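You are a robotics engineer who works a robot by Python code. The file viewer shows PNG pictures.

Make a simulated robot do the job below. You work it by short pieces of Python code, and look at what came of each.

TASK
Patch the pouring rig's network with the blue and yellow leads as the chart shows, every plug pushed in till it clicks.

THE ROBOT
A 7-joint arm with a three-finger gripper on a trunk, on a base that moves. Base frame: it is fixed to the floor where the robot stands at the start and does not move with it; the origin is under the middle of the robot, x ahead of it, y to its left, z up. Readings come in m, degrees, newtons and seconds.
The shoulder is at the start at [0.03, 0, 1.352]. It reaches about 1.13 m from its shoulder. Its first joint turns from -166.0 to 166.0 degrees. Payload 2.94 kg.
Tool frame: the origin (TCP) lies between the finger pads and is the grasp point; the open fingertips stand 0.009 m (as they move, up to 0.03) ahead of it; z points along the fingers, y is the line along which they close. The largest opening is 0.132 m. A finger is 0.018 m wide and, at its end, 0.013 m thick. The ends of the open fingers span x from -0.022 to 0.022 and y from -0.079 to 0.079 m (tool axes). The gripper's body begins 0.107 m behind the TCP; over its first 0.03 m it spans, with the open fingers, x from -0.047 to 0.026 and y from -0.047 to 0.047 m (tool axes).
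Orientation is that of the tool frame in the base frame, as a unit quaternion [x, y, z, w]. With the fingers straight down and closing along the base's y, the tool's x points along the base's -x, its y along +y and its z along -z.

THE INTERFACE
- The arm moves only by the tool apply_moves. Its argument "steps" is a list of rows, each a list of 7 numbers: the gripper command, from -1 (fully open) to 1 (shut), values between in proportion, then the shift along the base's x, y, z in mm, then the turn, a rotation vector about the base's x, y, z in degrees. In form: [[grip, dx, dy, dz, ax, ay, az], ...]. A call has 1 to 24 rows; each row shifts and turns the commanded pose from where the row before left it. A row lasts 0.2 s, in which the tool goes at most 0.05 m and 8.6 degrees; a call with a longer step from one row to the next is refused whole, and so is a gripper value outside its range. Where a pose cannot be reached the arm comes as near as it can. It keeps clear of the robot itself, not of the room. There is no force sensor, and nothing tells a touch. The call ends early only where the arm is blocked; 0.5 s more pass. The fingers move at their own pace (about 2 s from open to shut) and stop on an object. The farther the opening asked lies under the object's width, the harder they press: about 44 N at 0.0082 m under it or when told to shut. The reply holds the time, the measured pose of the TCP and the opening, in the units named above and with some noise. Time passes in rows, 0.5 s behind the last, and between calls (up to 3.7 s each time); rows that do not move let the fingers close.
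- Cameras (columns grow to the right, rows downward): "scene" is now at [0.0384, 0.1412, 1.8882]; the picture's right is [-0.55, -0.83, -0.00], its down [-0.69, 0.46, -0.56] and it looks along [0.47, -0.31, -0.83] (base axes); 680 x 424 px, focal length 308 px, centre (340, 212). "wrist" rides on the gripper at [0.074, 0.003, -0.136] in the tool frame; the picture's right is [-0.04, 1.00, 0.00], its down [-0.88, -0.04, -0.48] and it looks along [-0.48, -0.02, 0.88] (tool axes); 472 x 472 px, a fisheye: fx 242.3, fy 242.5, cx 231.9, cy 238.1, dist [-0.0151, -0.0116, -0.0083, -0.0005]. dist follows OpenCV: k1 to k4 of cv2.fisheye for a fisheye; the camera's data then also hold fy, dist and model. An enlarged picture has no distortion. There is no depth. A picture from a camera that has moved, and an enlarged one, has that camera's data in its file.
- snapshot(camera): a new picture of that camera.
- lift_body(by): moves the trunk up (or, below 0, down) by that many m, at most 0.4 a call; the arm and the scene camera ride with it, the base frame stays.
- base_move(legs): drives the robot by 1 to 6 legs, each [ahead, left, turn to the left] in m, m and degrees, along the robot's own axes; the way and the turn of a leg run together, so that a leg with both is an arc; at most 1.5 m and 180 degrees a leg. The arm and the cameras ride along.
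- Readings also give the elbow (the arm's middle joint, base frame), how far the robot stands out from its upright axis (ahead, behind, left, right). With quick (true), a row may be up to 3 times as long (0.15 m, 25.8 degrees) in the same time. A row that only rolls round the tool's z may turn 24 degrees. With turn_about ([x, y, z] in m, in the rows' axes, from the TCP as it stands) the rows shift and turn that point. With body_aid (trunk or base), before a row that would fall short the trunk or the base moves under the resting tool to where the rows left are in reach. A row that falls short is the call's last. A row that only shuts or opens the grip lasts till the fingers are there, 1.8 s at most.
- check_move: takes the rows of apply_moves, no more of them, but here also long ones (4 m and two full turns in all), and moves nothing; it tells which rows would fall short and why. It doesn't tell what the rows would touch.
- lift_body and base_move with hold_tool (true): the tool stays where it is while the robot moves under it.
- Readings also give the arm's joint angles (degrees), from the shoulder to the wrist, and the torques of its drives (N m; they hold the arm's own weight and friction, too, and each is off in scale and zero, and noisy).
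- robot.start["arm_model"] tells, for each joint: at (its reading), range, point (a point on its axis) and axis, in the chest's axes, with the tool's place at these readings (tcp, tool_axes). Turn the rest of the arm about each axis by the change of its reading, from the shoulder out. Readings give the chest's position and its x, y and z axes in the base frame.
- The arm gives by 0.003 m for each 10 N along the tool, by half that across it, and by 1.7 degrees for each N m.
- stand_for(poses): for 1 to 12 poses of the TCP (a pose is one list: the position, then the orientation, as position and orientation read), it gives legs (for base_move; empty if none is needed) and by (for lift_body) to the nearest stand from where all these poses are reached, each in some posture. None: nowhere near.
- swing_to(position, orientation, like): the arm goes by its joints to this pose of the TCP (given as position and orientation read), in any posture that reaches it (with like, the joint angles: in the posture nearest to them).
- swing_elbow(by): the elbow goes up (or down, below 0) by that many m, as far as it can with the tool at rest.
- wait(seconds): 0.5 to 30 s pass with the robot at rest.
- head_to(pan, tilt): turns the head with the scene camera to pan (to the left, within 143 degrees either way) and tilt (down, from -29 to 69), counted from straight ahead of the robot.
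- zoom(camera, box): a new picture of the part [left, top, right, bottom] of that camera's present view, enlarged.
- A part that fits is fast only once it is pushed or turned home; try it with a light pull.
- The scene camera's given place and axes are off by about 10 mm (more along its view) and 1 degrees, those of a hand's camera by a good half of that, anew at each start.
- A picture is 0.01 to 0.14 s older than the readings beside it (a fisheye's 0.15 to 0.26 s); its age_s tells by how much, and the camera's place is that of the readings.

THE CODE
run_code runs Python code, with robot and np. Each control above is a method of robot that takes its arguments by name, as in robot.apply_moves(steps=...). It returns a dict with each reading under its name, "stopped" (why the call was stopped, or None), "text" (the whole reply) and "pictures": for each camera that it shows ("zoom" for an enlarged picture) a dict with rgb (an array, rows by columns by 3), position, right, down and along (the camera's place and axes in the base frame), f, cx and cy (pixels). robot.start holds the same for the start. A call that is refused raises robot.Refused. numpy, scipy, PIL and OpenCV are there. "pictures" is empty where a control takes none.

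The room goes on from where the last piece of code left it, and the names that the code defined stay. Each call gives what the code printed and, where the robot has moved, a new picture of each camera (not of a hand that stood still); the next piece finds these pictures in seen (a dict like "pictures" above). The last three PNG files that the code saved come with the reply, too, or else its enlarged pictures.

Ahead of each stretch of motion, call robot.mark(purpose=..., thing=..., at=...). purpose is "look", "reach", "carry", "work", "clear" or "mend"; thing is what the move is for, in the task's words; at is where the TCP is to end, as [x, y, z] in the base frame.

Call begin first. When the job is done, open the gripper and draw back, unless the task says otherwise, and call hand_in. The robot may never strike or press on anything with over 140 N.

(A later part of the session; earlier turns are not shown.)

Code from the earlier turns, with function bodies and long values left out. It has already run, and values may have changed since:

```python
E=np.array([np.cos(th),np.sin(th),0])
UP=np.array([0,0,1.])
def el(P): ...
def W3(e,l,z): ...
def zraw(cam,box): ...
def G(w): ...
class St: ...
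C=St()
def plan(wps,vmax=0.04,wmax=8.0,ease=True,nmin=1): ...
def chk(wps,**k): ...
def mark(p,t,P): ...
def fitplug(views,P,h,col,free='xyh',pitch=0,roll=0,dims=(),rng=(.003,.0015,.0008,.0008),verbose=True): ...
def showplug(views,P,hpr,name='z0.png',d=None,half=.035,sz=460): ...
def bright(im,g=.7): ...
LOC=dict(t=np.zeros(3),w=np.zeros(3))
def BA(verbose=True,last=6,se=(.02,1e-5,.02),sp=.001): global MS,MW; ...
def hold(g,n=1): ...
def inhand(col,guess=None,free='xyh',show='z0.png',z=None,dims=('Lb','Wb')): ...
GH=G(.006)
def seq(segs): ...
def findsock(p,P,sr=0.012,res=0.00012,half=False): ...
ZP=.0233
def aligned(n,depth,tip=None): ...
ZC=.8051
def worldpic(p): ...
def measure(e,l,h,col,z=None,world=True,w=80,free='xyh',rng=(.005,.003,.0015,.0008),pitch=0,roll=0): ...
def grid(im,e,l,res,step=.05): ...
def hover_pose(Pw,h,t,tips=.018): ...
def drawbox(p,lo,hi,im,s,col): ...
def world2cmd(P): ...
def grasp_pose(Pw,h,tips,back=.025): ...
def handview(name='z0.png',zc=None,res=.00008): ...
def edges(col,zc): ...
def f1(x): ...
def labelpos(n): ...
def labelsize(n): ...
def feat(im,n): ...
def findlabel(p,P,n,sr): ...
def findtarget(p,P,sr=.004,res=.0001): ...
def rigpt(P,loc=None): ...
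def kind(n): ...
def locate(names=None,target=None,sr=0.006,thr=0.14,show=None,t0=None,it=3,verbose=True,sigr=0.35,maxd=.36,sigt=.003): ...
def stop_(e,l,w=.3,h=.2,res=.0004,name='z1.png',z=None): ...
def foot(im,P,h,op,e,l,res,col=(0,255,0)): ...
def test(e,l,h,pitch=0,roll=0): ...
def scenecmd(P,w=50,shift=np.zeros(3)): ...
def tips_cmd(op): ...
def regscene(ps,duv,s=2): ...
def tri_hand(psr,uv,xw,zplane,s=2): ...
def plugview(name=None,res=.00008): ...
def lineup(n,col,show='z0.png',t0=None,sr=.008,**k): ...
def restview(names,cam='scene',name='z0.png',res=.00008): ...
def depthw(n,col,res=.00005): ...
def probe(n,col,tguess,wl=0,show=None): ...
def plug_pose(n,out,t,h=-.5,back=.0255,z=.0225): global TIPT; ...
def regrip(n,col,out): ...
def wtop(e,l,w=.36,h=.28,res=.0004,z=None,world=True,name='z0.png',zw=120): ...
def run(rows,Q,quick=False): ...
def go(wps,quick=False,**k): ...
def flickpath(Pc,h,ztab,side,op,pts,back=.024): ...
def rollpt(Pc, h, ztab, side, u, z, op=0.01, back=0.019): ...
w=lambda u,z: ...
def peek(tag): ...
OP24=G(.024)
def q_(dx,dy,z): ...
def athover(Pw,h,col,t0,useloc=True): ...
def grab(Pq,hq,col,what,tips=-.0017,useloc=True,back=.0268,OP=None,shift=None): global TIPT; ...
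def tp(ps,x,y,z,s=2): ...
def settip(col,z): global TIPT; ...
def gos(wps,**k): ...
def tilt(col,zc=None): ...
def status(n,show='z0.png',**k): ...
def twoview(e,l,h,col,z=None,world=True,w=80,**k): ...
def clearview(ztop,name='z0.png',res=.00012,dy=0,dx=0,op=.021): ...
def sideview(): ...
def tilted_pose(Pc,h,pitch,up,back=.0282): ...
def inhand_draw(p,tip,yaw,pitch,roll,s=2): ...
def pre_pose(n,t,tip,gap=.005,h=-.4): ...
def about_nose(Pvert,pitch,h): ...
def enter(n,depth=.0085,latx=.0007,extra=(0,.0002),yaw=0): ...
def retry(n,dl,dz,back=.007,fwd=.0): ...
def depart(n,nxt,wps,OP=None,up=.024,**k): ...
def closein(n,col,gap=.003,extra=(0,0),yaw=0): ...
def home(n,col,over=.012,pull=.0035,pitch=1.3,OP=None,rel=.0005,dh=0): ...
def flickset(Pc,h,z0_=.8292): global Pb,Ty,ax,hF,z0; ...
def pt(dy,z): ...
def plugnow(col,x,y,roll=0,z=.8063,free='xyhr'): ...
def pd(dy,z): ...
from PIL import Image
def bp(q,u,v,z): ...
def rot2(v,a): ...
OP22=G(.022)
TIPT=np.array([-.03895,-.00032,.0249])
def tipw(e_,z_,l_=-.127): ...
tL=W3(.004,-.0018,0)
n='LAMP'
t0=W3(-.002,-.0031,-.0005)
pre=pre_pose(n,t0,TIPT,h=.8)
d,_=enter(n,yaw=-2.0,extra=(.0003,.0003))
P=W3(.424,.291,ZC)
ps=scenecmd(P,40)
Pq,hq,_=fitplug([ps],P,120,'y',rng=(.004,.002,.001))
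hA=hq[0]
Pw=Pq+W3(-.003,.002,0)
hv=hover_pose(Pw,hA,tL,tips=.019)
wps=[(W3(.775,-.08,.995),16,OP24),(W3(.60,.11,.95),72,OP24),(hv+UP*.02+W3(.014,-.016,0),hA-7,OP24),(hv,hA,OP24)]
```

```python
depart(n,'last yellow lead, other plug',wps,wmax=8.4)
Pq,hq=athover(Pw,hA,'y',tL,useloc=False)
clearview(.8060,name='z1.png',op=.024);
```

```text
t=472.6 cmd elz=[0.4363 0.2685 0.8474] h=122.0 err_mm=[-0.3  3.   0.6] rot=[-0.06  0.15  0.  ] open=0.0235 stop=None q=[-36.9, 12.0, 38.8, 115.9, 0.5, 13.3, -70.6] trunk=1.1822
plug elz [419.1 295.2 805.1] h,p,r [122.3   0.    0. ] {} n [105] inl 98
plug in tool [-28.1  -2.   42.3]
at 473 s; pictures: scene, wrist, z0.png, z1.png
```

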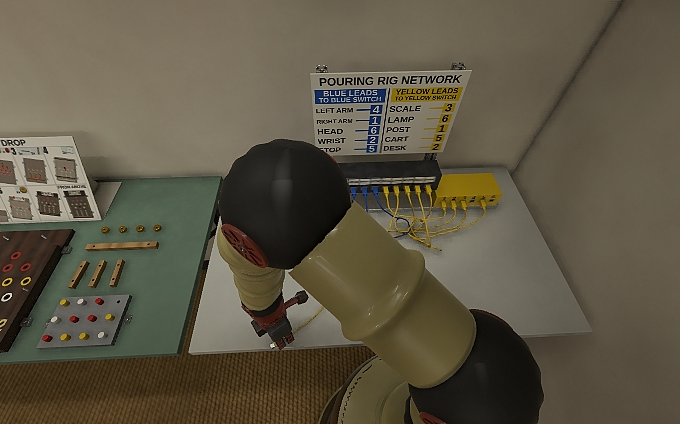

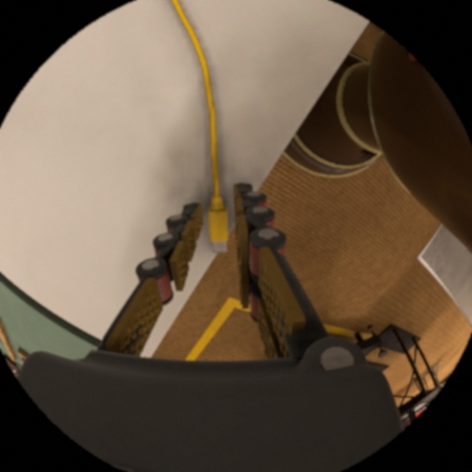

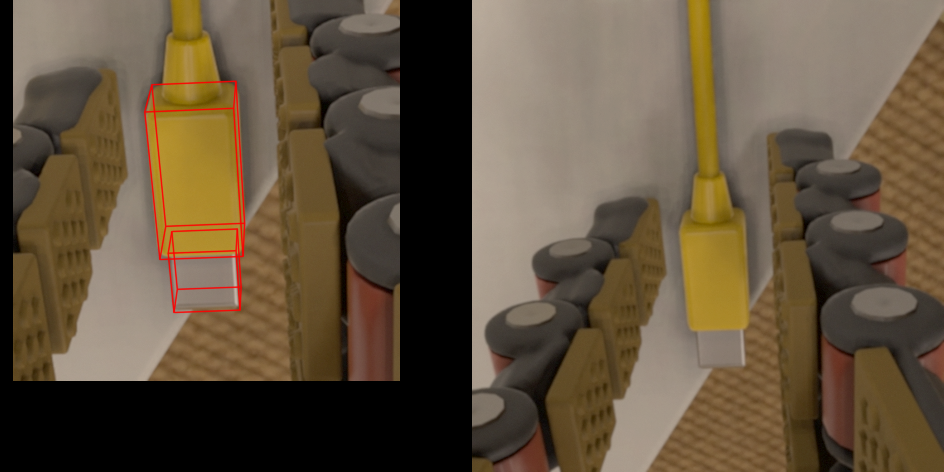

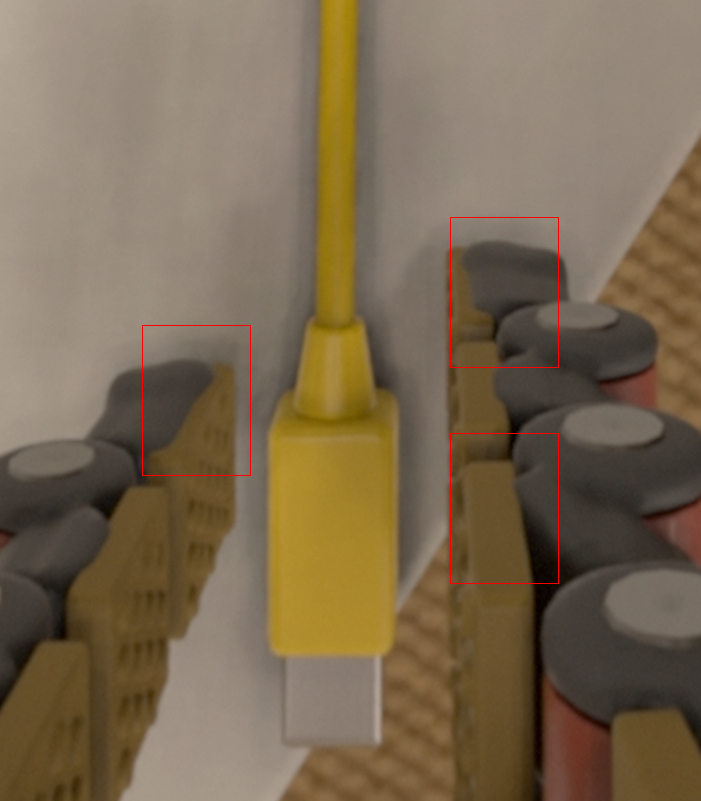

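```python
im=grab(Pq,hq,'y','last yellow lead, other plug',tips=0,useloc=False,back=.028,OP=OP22,shift=-C.R[:,1]*.0006)
settip('y',ZP+.0001);tilt('y')
_=stop_(.70,-.25,w=.62,h=.40,res=.0006,name='z0.png')
```

```text
t=475.2 cmd elz=[0.4386 0.27   0.8284] h=122.3 err_mm=[-0.7  2.9  1.3] rot=[ 0.04  0.11 -0.27] open=0.0149 stop=None q=[-36.8, 14.4, 40.0, 114.3, 0.1, 11.1, -70.4] trunk=1.1822
[0.11, -19.42, -16.83, -3.78, 0.04, 0.12, 0.06]
held: front x -28.89  side y -7.35 -7.34  nose end x -40.04 nose side y -5.65
TIPT [-40.4916  -0.4     23.4   ]
held: front x -28.89  side y -7.35 -7.33  nose end x -40.04 nose side y -5.65
TIPT [-40.49  -0.32  23.4 ]
in hand: yaw -0.1  front slope 0.5  roll 0.6
at 475 s; pictures: scene, wrist, z1.png, z0.png
```

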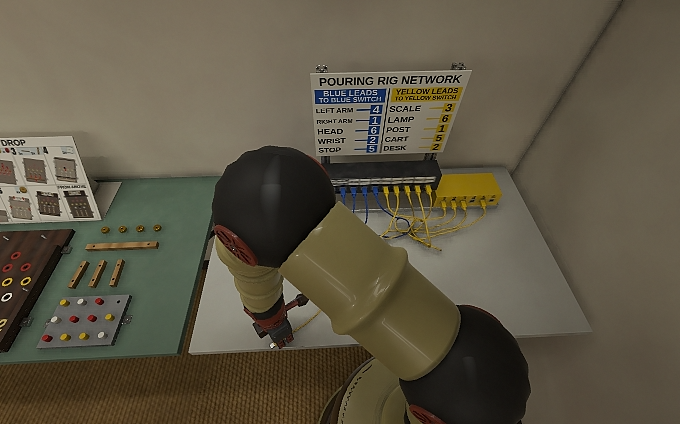

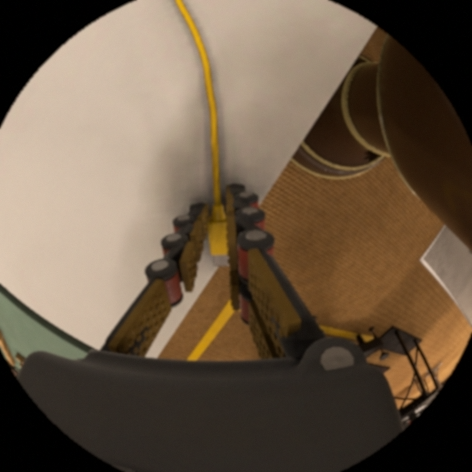

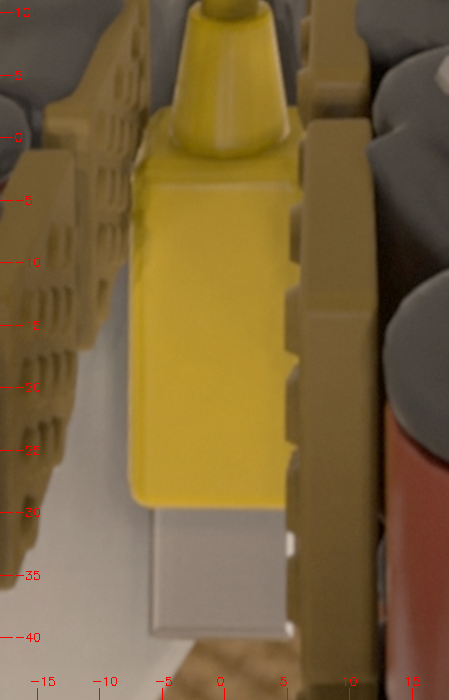

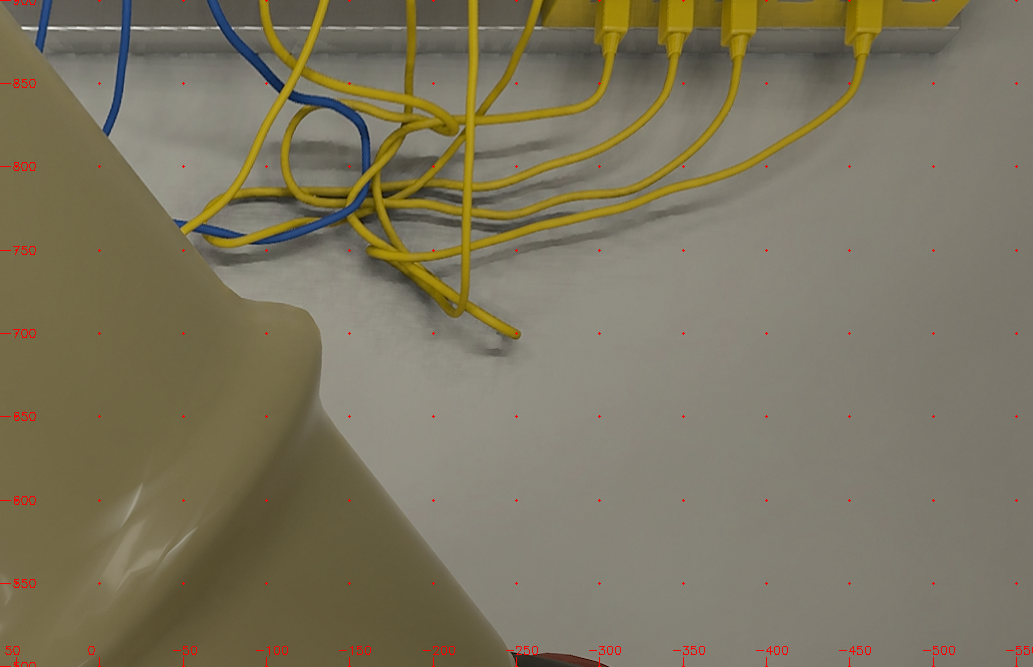

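```python
n='y6';t0=W3(-.0062,-.0028,-.0004)
pre=pre_pose(n,t0,TIPT);print(el(pre))
wps=[(W3(.448,.258,.862),120,GH),(W3(.475,.15,.965),98,GH),(W3(.49,-.05,1.015),60,GH),(W3(.525,-.28,1.005),18,GH),(W3(.62,-.44,.95),2,GH),(W3(.73,-.474,.888),0,GH),(pre-E*.028,-.4,GH),(pre,-.4,GH)]
r=chk(wps,vmax=.032)
if 'every row' in r['text']:
    mark('carry','last yellow lead, plug to y6',pre)
    rows,Q=plan(wps,vmax=.032);print(len(rows))
    gos(wps,vmax=.032)
    im=lineup(n,'y',t0=t0);tilt('y')
    _=stop_(.70,-.20,w=.62,h=.40,res=.0006,name='z1.png')
```

```text
[ 0.821  -0.4712  0.8704]
34 rows: every row is in reach
34
t=481.2 cmd elz=[ 0.5753 -0.386   0.9785] h=6.4 err_mm=[-0.   1.8 -0.1] rot=[ 0.13 -0.09 -0.1 ] open=0.0149 stop=None q=[58.4, 13.1, 26.1, 102.7, 0.2, 38.1, -49.8] trunk=1.183
t=484.6 cmd elz=[ 0.821  -0.4712  0.8704] h=-0.4 err_mm=[-1.4  0.9  0.8] rot=[-0.13  0.1   0.2 ] open=0.0149 stop=None q=[50.2, 52.6, 15.4, 59.7, -0.2, 51.8, -34.8] trunk=1.182
locate t [-6.96 -2.36 -0.86] w [ 0.07  0.05 -0.5 ] sd [0.29 0.18 0.43] l:y1=0.05 l:y2=0.04 l:y3=0.07 m:y4=0.27 l:y4=0.05 m:y6=0.02 l:y6=0.17
held: front x -28.94  side y -7.17 -7.19  nose end x -40.49 nose side y -5.95
socket in tool [-44.73  -0.28  23.91]  miss (ahead, left, up) mm [ 4.24  0.01 -0.51]
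in hand: yaw 0.3  front slope -0.1  roll 0.3
at 485 s; pictures: scene, wrist, z2.png, z0.png, z1.png
```

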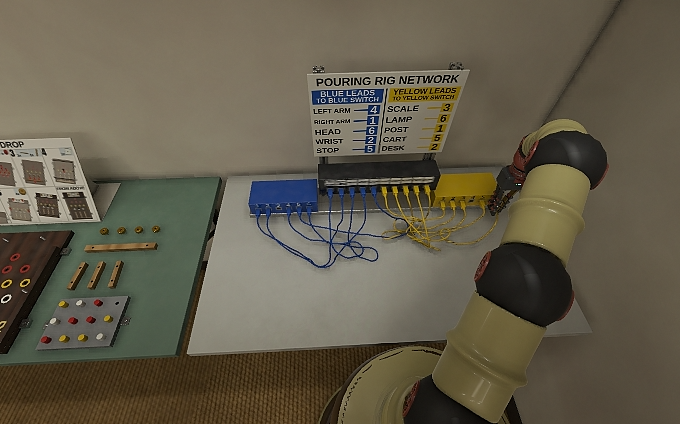

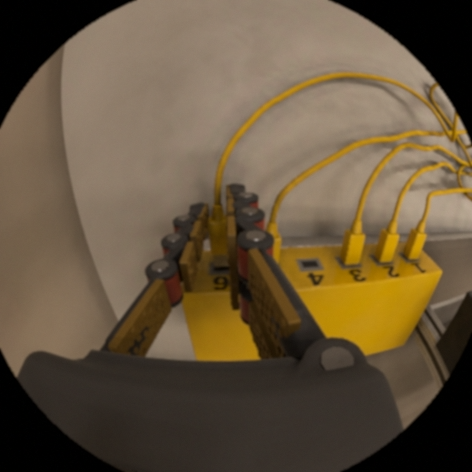

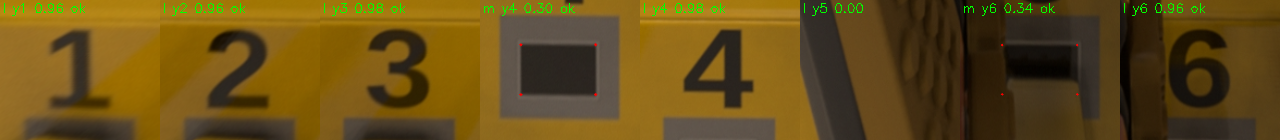

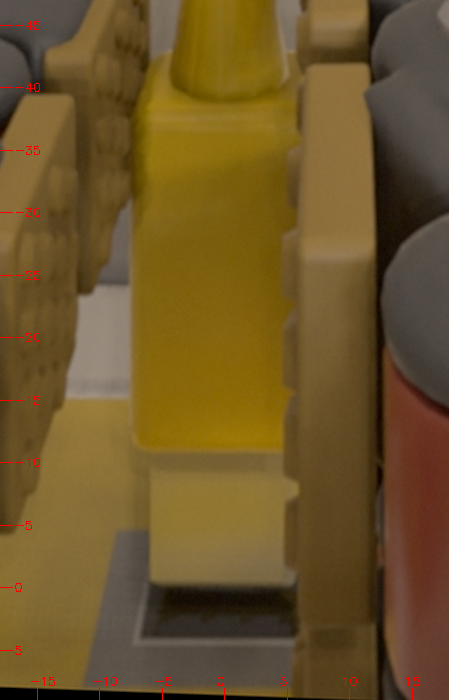

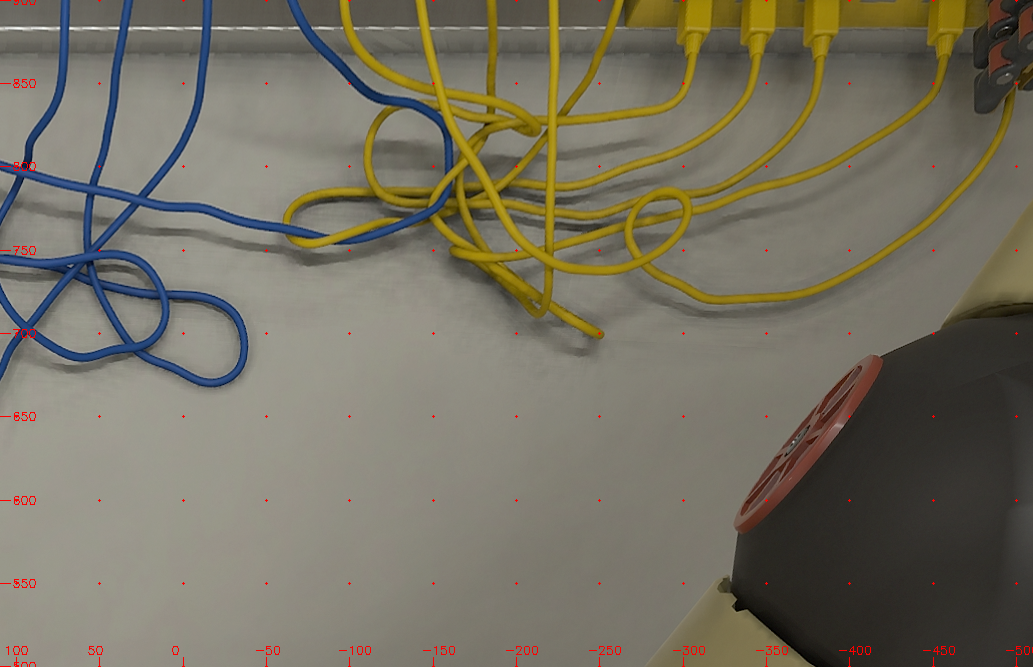

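```python
d,_=enter(n,yaw=0.2,extra=(0,.0005))
if d>2.8: print(home(n,'y',pull=.003))
```

```text
t=486.6 cmd elz=[ 0.8338 -0.471   0.8704] h=-0.6 err_mm=[-3.   3.   0.4] rot=[-0.06  0.45 -0.14] open=0.0149 stop=None q=[49.6, 54.6, 14.3, 57.3, -0.3, 53.7, -33.5] trunk=1.1832
[-3.71, -37.53, -27.52, -14.08, 0.98, -1.49, 0.06]
t [-4.1 -3.1 -1. ] sd [0.39 0.16 0.57] nose depth 5.49  socket left -0.50 up -0.40
t=487.7 cmd elz=[ 0.8475 -0.471   0.8697] h=-0.6 err_mm=[-11.3   1.4   1.7] rot=[0.2  1.67 0.1 ] open=0.0149 stop=None q=[49.4, 56.5, 13.4, 55.3, 0.0, 55.1, -33.8] trunk=1.1816
t [ 4.3 -2.9 -0.9] sd [0.41 0.14 0.59] nose depth 11.07  socket left -0.47 up -0.26
   force ~22.4 N  j4 -20.8 j5 3.62  body front 0.08 mm  pitch 0.10
t=488.6 cmd elz=[ 0.8331 -0.471   0.8704] h=-0.6 err_mm=[2.9 1.7 0.7] rot=[-0.26  0.2   0.1 ] open=0.0149 stop=None q=[49.6, 54.5, 14.4, 57.3, -0.3, 53.4, -33.7] trunk=1.1826
t [-10.2  -2.8   0.2] sd [0.4  0.16 0.66] nose depth 11.08  socket left -0.45 up 0.50
   force ~-3.9 N  j4 -9.7 j5 -0.04  body front -0.05 mm  pitch 0.09
t=489.6 cmd elz=[ 0.8366 -0.471   0.8704] h=-0.6 err_mm=[-0.1  3.2  0.7] rot=[-0.26  0.2   0.1 ] open=0.0207 stop=None q=[49.5, 55.0, 14.1, 56.7, -0.3, 53.9, -33.6] trunk=1.1822
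t [-7.5 -3.2 -1.1] sd [0.39 0.15 0.63] nose depth 11.91  socket left -0.68 up -0.78
   force ~0.2 N  j4 -11.6 j5 0.10  body front -0.01 mm  pitch 0.10
True
at 490 s; pictures: scene, wrist, z0.png
```

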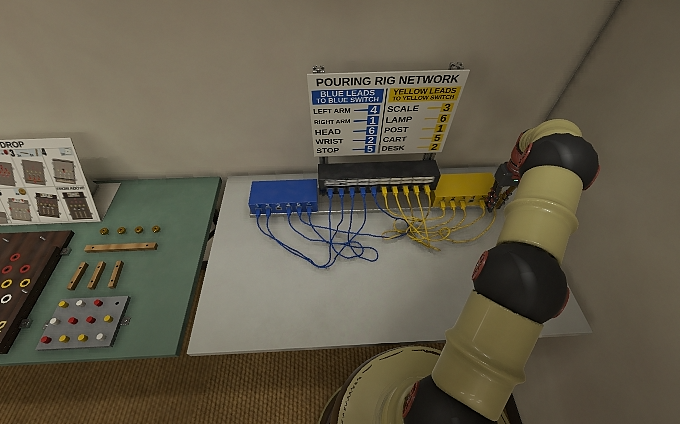

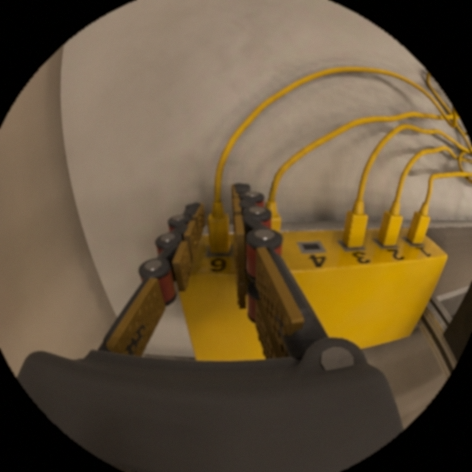

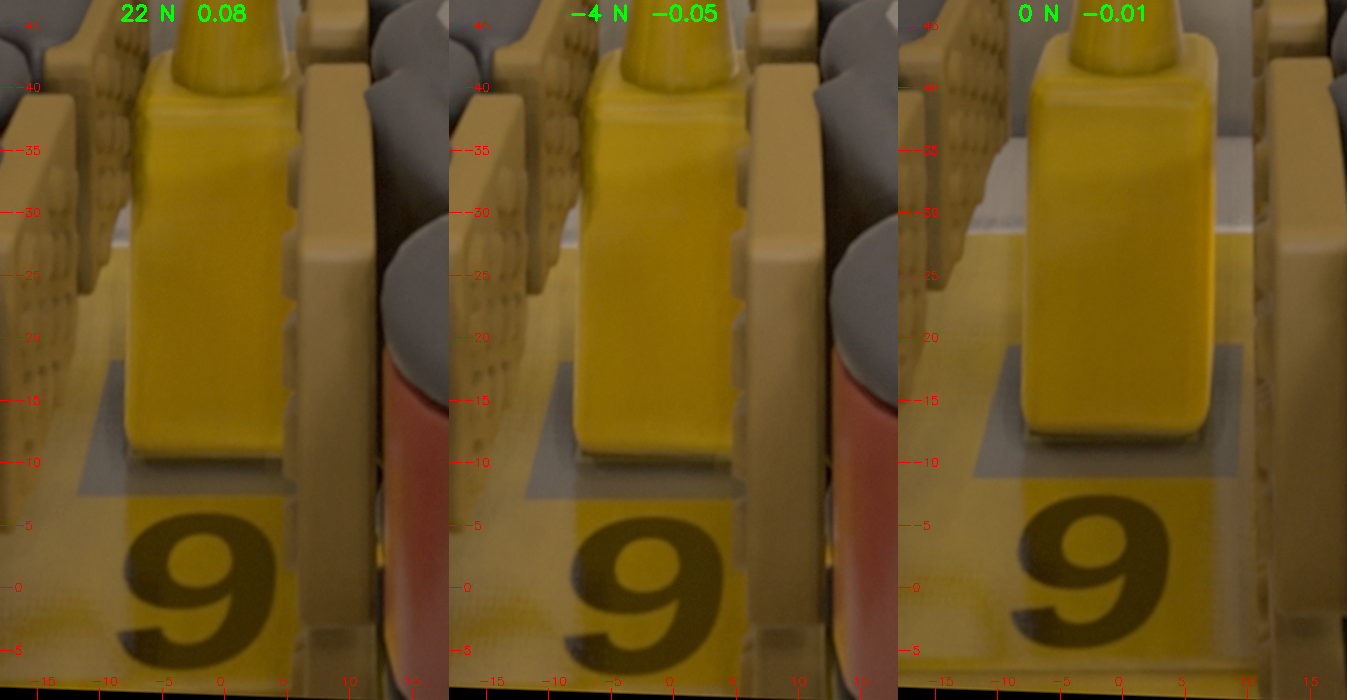

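```python
restview(['LEFT ARM','RIGHT ARM','HEAD','WRIST','STOP','SCALE','LAMP','POST','CART','DESK'],name='z0.png')
restview(['b1','b2','b4','b5','b6','y1','y2','y3','y5'],name='z1.png')
a=zraw('scene',[300,60,480,172]);Image.fromarray(bright(a['rgb'])).resize((1020,636)).save('z2.png')
```

```text
LEFT ARM front at -0.80 label 0.97 [-0.   -0.07  0.23]
RIGHT ARM front at -0.56 label 0.97 [0.   0.05 0.12]
HEAD front at -0.56 label 0.97 [0.   0.06 0.16]
WRIST front at -0.48 label 0.98 [ 0.  -0.   0.2]
STOP front at -0.32 label 0.96 [-0.    0.01  0.23]
SCALE front at -0.56 label 0.97 [ 0.   -0.06  0.27]
LAMP front at -0.72 label 0.97 [-0.   -0.03  0.23]
POST front at -0.72 label 0.98 [-0.   -0.02  0.25]
CART front at -1.04 label 0.97 [0.   0.1  0.17]
DESK front at -0.80 label 0.98 [-0.    0.12  0.16]
b1 front at -0.72 label 0.97 [ 0.   -0.05  0.13]
b2 front at -0.64 label 0.97 [-0.   -0.03  0.14]
b4 front at -0.80 label 0.96 [0.   0.02 0.12]
b5 front at -0.40 label 0.97 [-0.   -0.06  0.25]
b6 front at -0.64 label 0.97 [-0.   -0.05  0.32]
y1 front at -0.48 label 0.98 [-0.    0.01  0.09]
y2 front at -0.24 label 0.98 [0.   0.04 0.06]
y3 front at -0.96 label 0.99 [0.   0.04 0.01]
y5 front at -0.48 label 0.95 [0.   0.   0.27]
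at 490 s; pictures: z0.png, z1.png, z2.png
```

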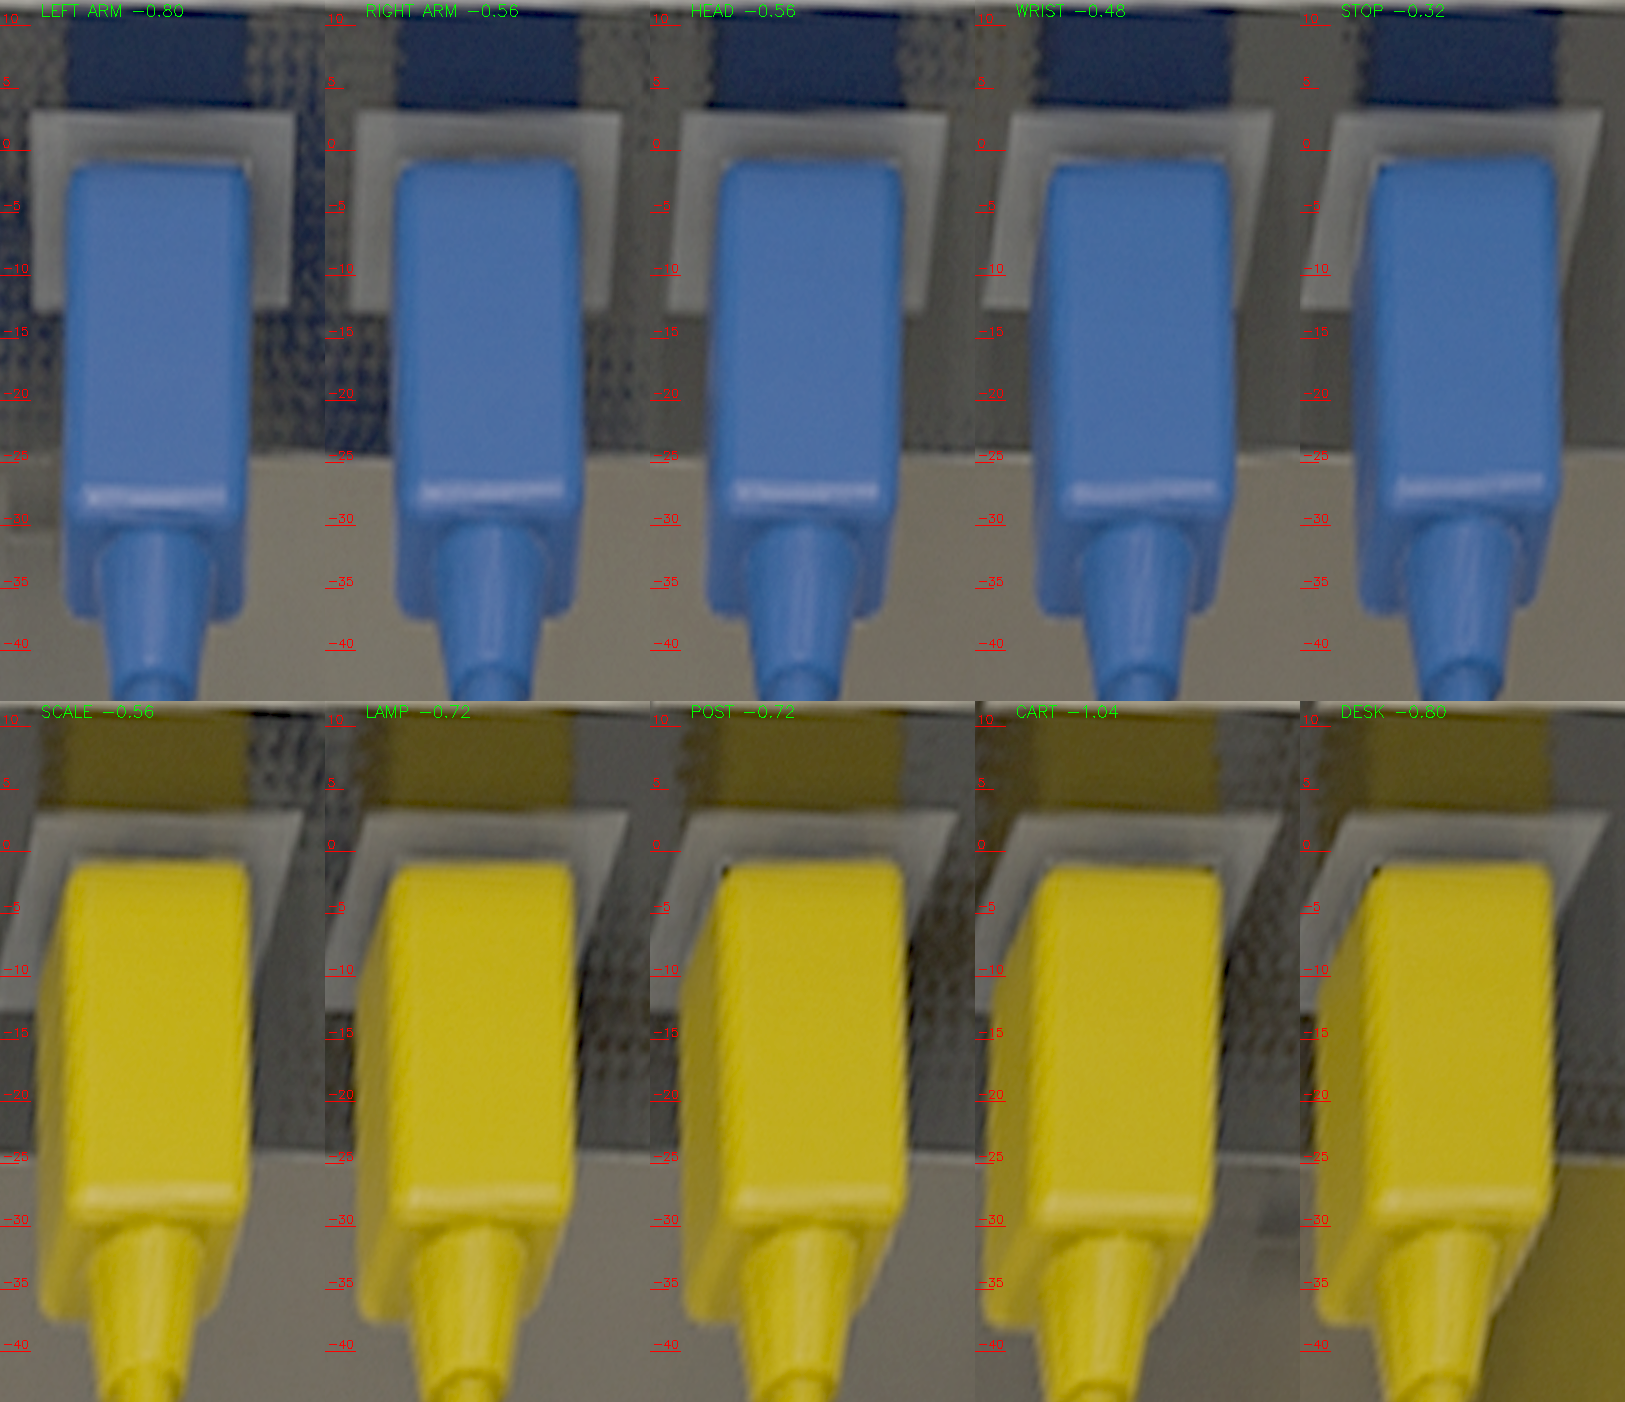

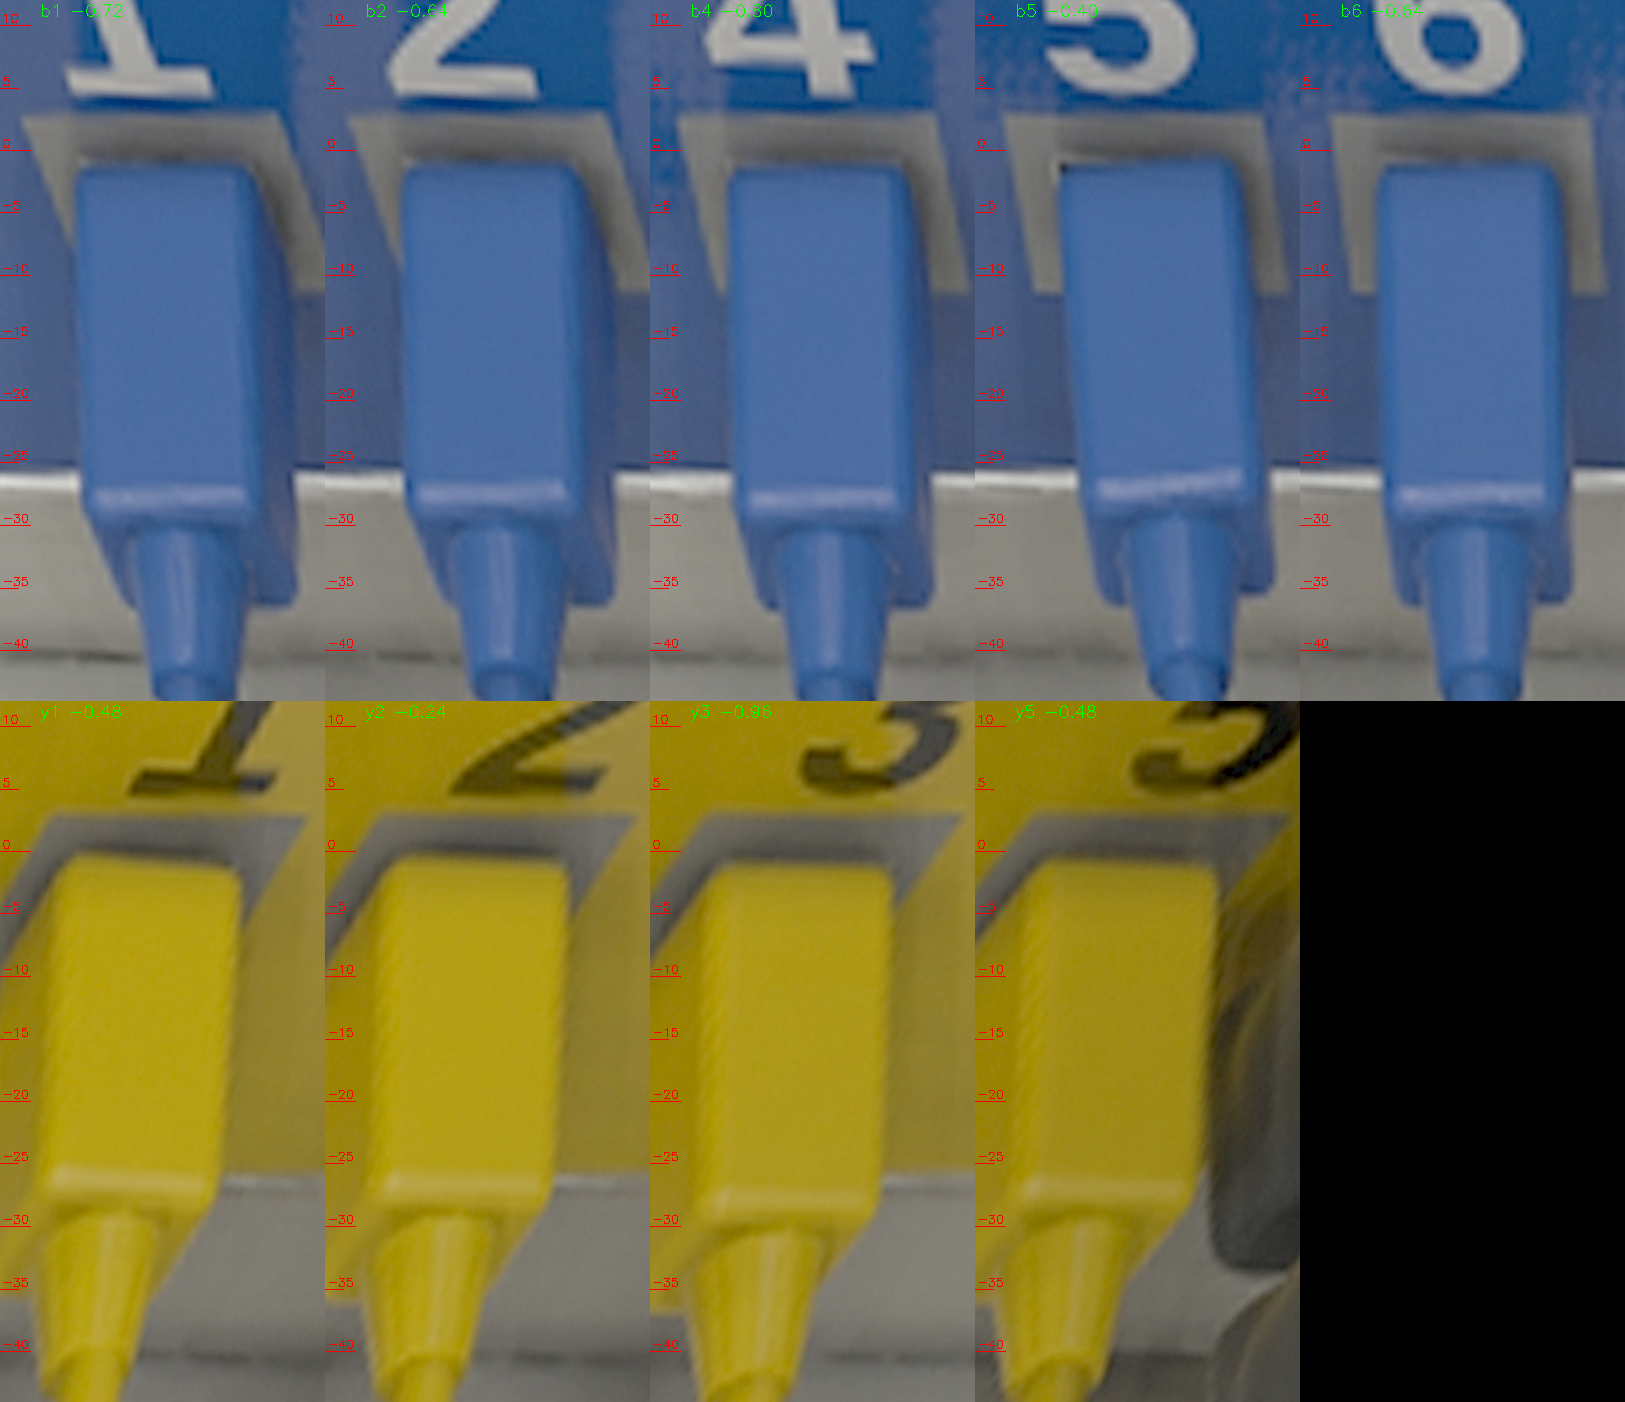

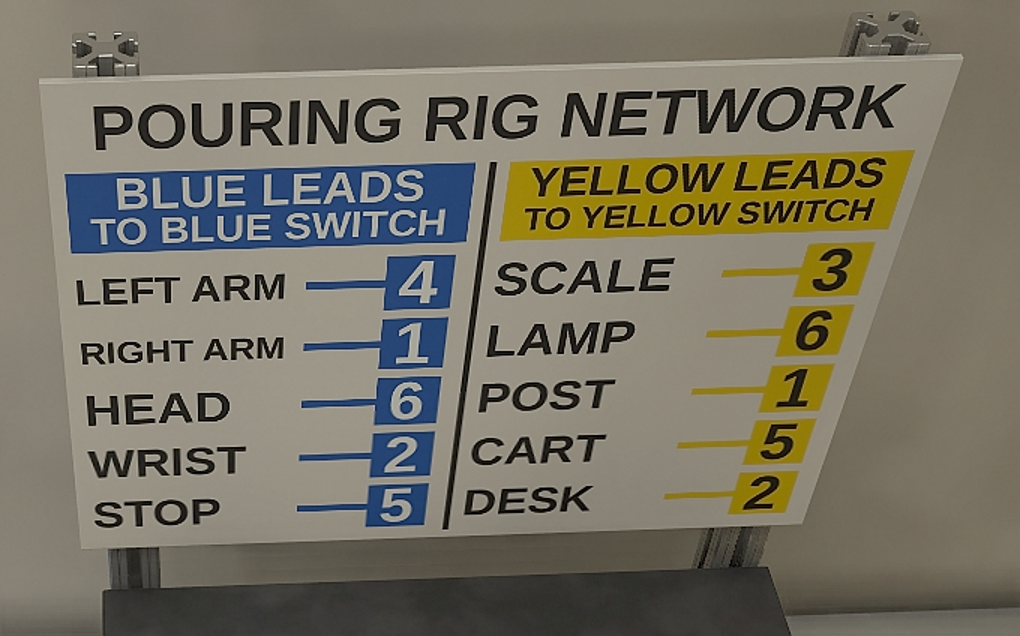

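```python
LOC['t']=C.t_free.copy();LOC['w']=C.w_free.copy();ob=locate(sr=.01,show=None)
print([(m,round(depthw(m,'y'),2)) for m in ('y1','y2','y3','y6')])
P1=C.P+W3(-.004,0,0)+UP*.026
Pend=W3(.66,-.47,1.06)
wps=[(P1,C.h,C.g),(W3(.79,-.471,.95),C.h,G(.045)),(Pend,C.h,-1.0)]
chk(wps)
mark('clear','plug in y6',Pend)
gos(wps)
restview(['y1','y2','y3','y5','y6'],name='z0.png')
_=stop_(.80,-.04,w=1.0,h=.36,res=.0006,name='z1.png')
a=zraw('scene',[235,130,515,305]);Image.fromarray(bright(a['rgb'])).resize((1360,848)).save('z2.png')
```

```text
locate t [-7.61 -3.2  -1.12] w [ 0.04  0.02 -0.46] sd [0.34 0.15 0.51] l:y1=0.04 l:y2=0.02 l:y3=0.07 m:y4=0.31 l:y4=0.10 l:y6=0.09
[('y1', -0.62), ('y2', -0.1), ('y3', -0.64), ('y6', -0.03)]
8 rows: every row is in reach
t=492.3 cmd elz=[ 0.66 -0.47  1.06] h=-0.6 err_mm=[-1.7  2.9  2.3] rot=[-0.36  0.07  0.1 ] open=0.1321 stop=None q=[58.5, 22.3, 18.5, 83.7, -0.3, 55.1, -42.7] trunk=1.181
y1 front at -0.56 label 0.98 [ 0.   -0.03  0.  ]
y2 front at -0.24 label 0.98 [-0.   -0.01 -0.04]
y3 front at -0.88 label 0.99 [-0.    0.01 -0.06]
y5 front at -0.64 label 0.97 [-0.   -0.06  0.17]
y6 front at -0.80 label 0.96 [ 0.   -0.07  0.11]
at 493 s; pictures: scene, wrist, z0.png, z1.png, z2.png
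```

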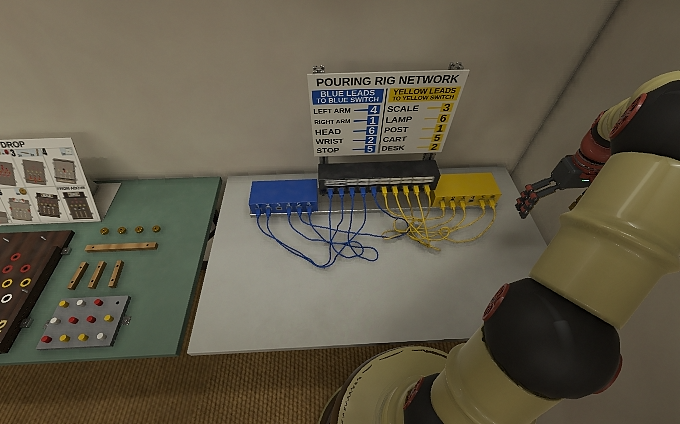

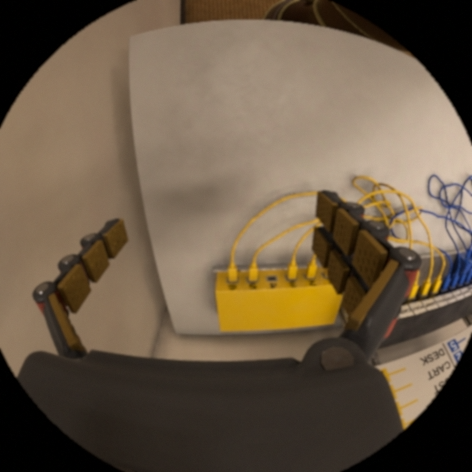

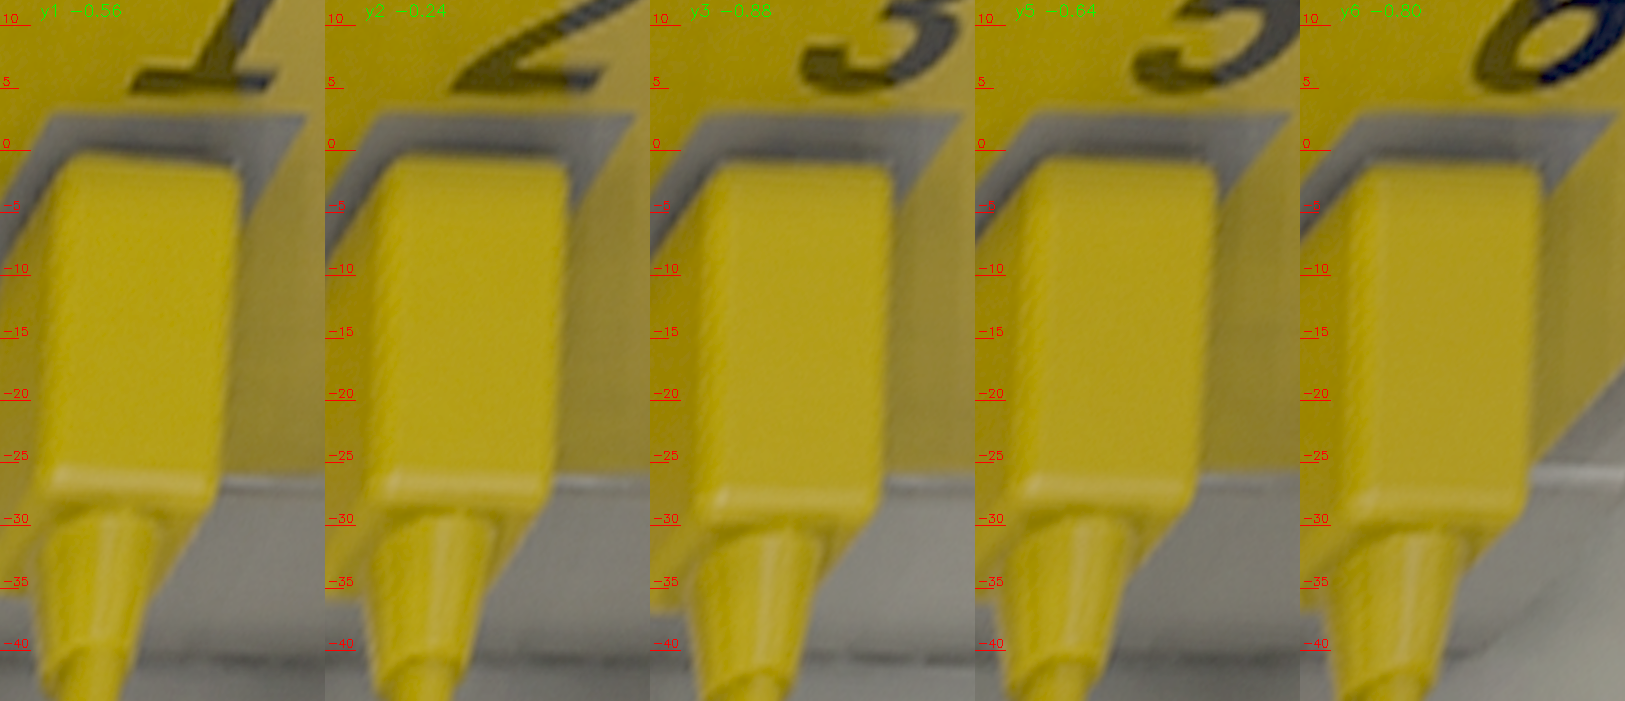

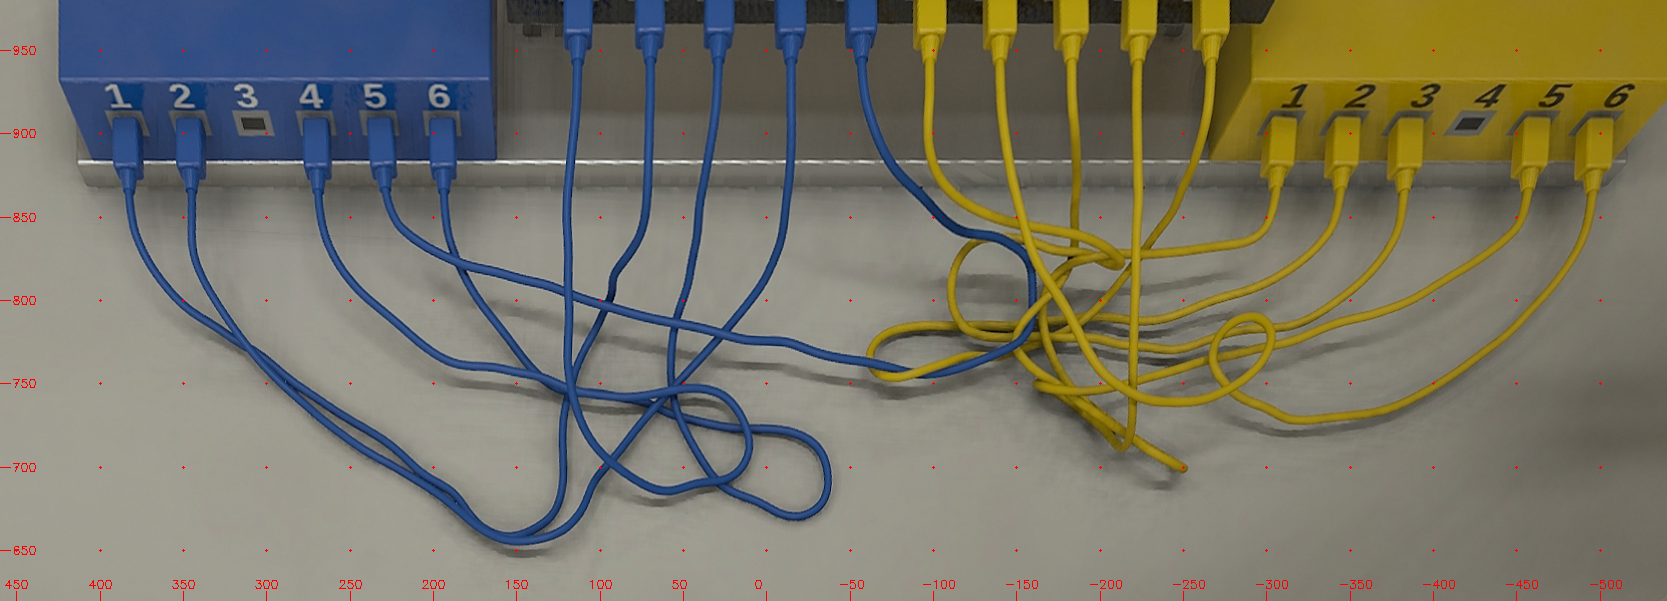

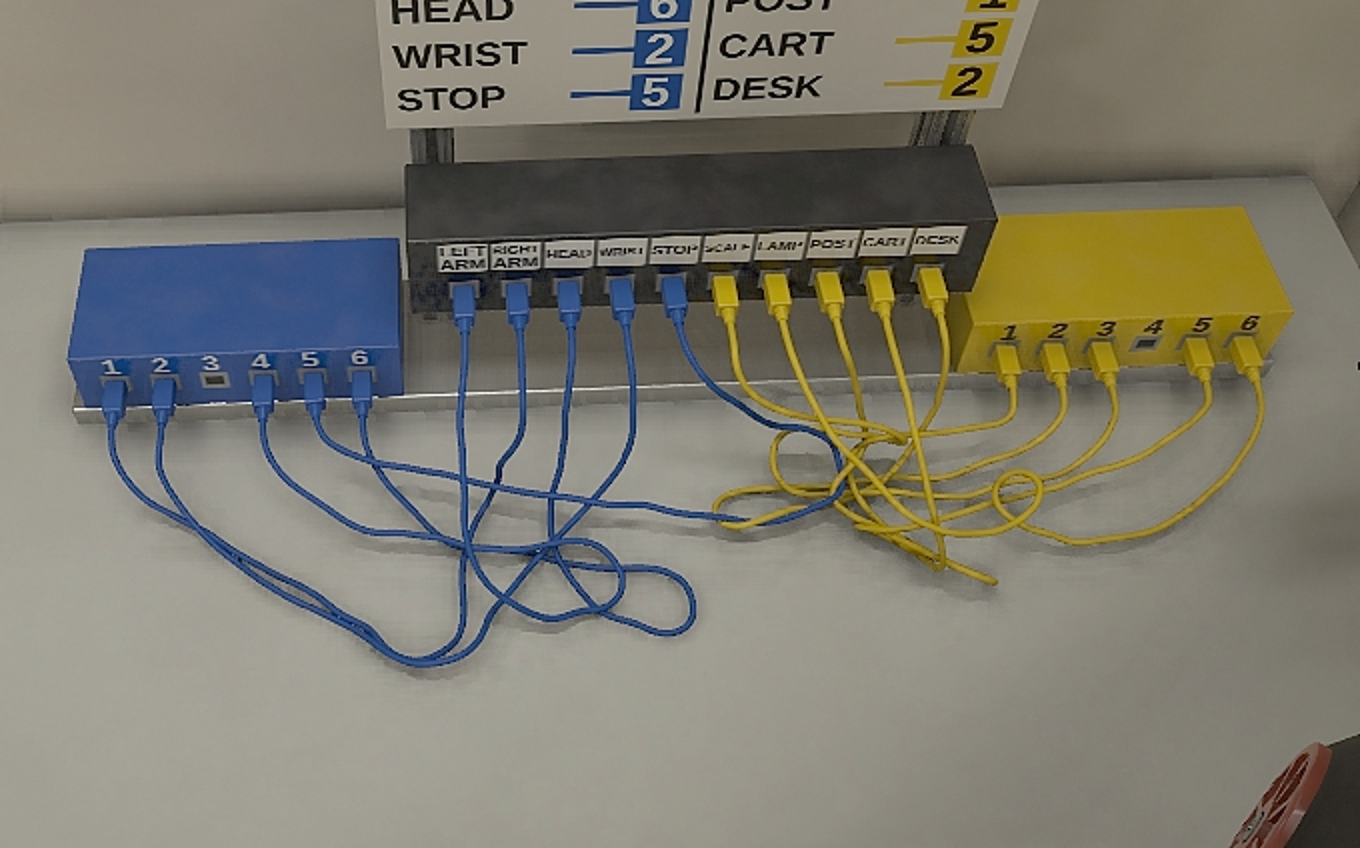

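Request:
hand_in()

```text
Handed in.
```

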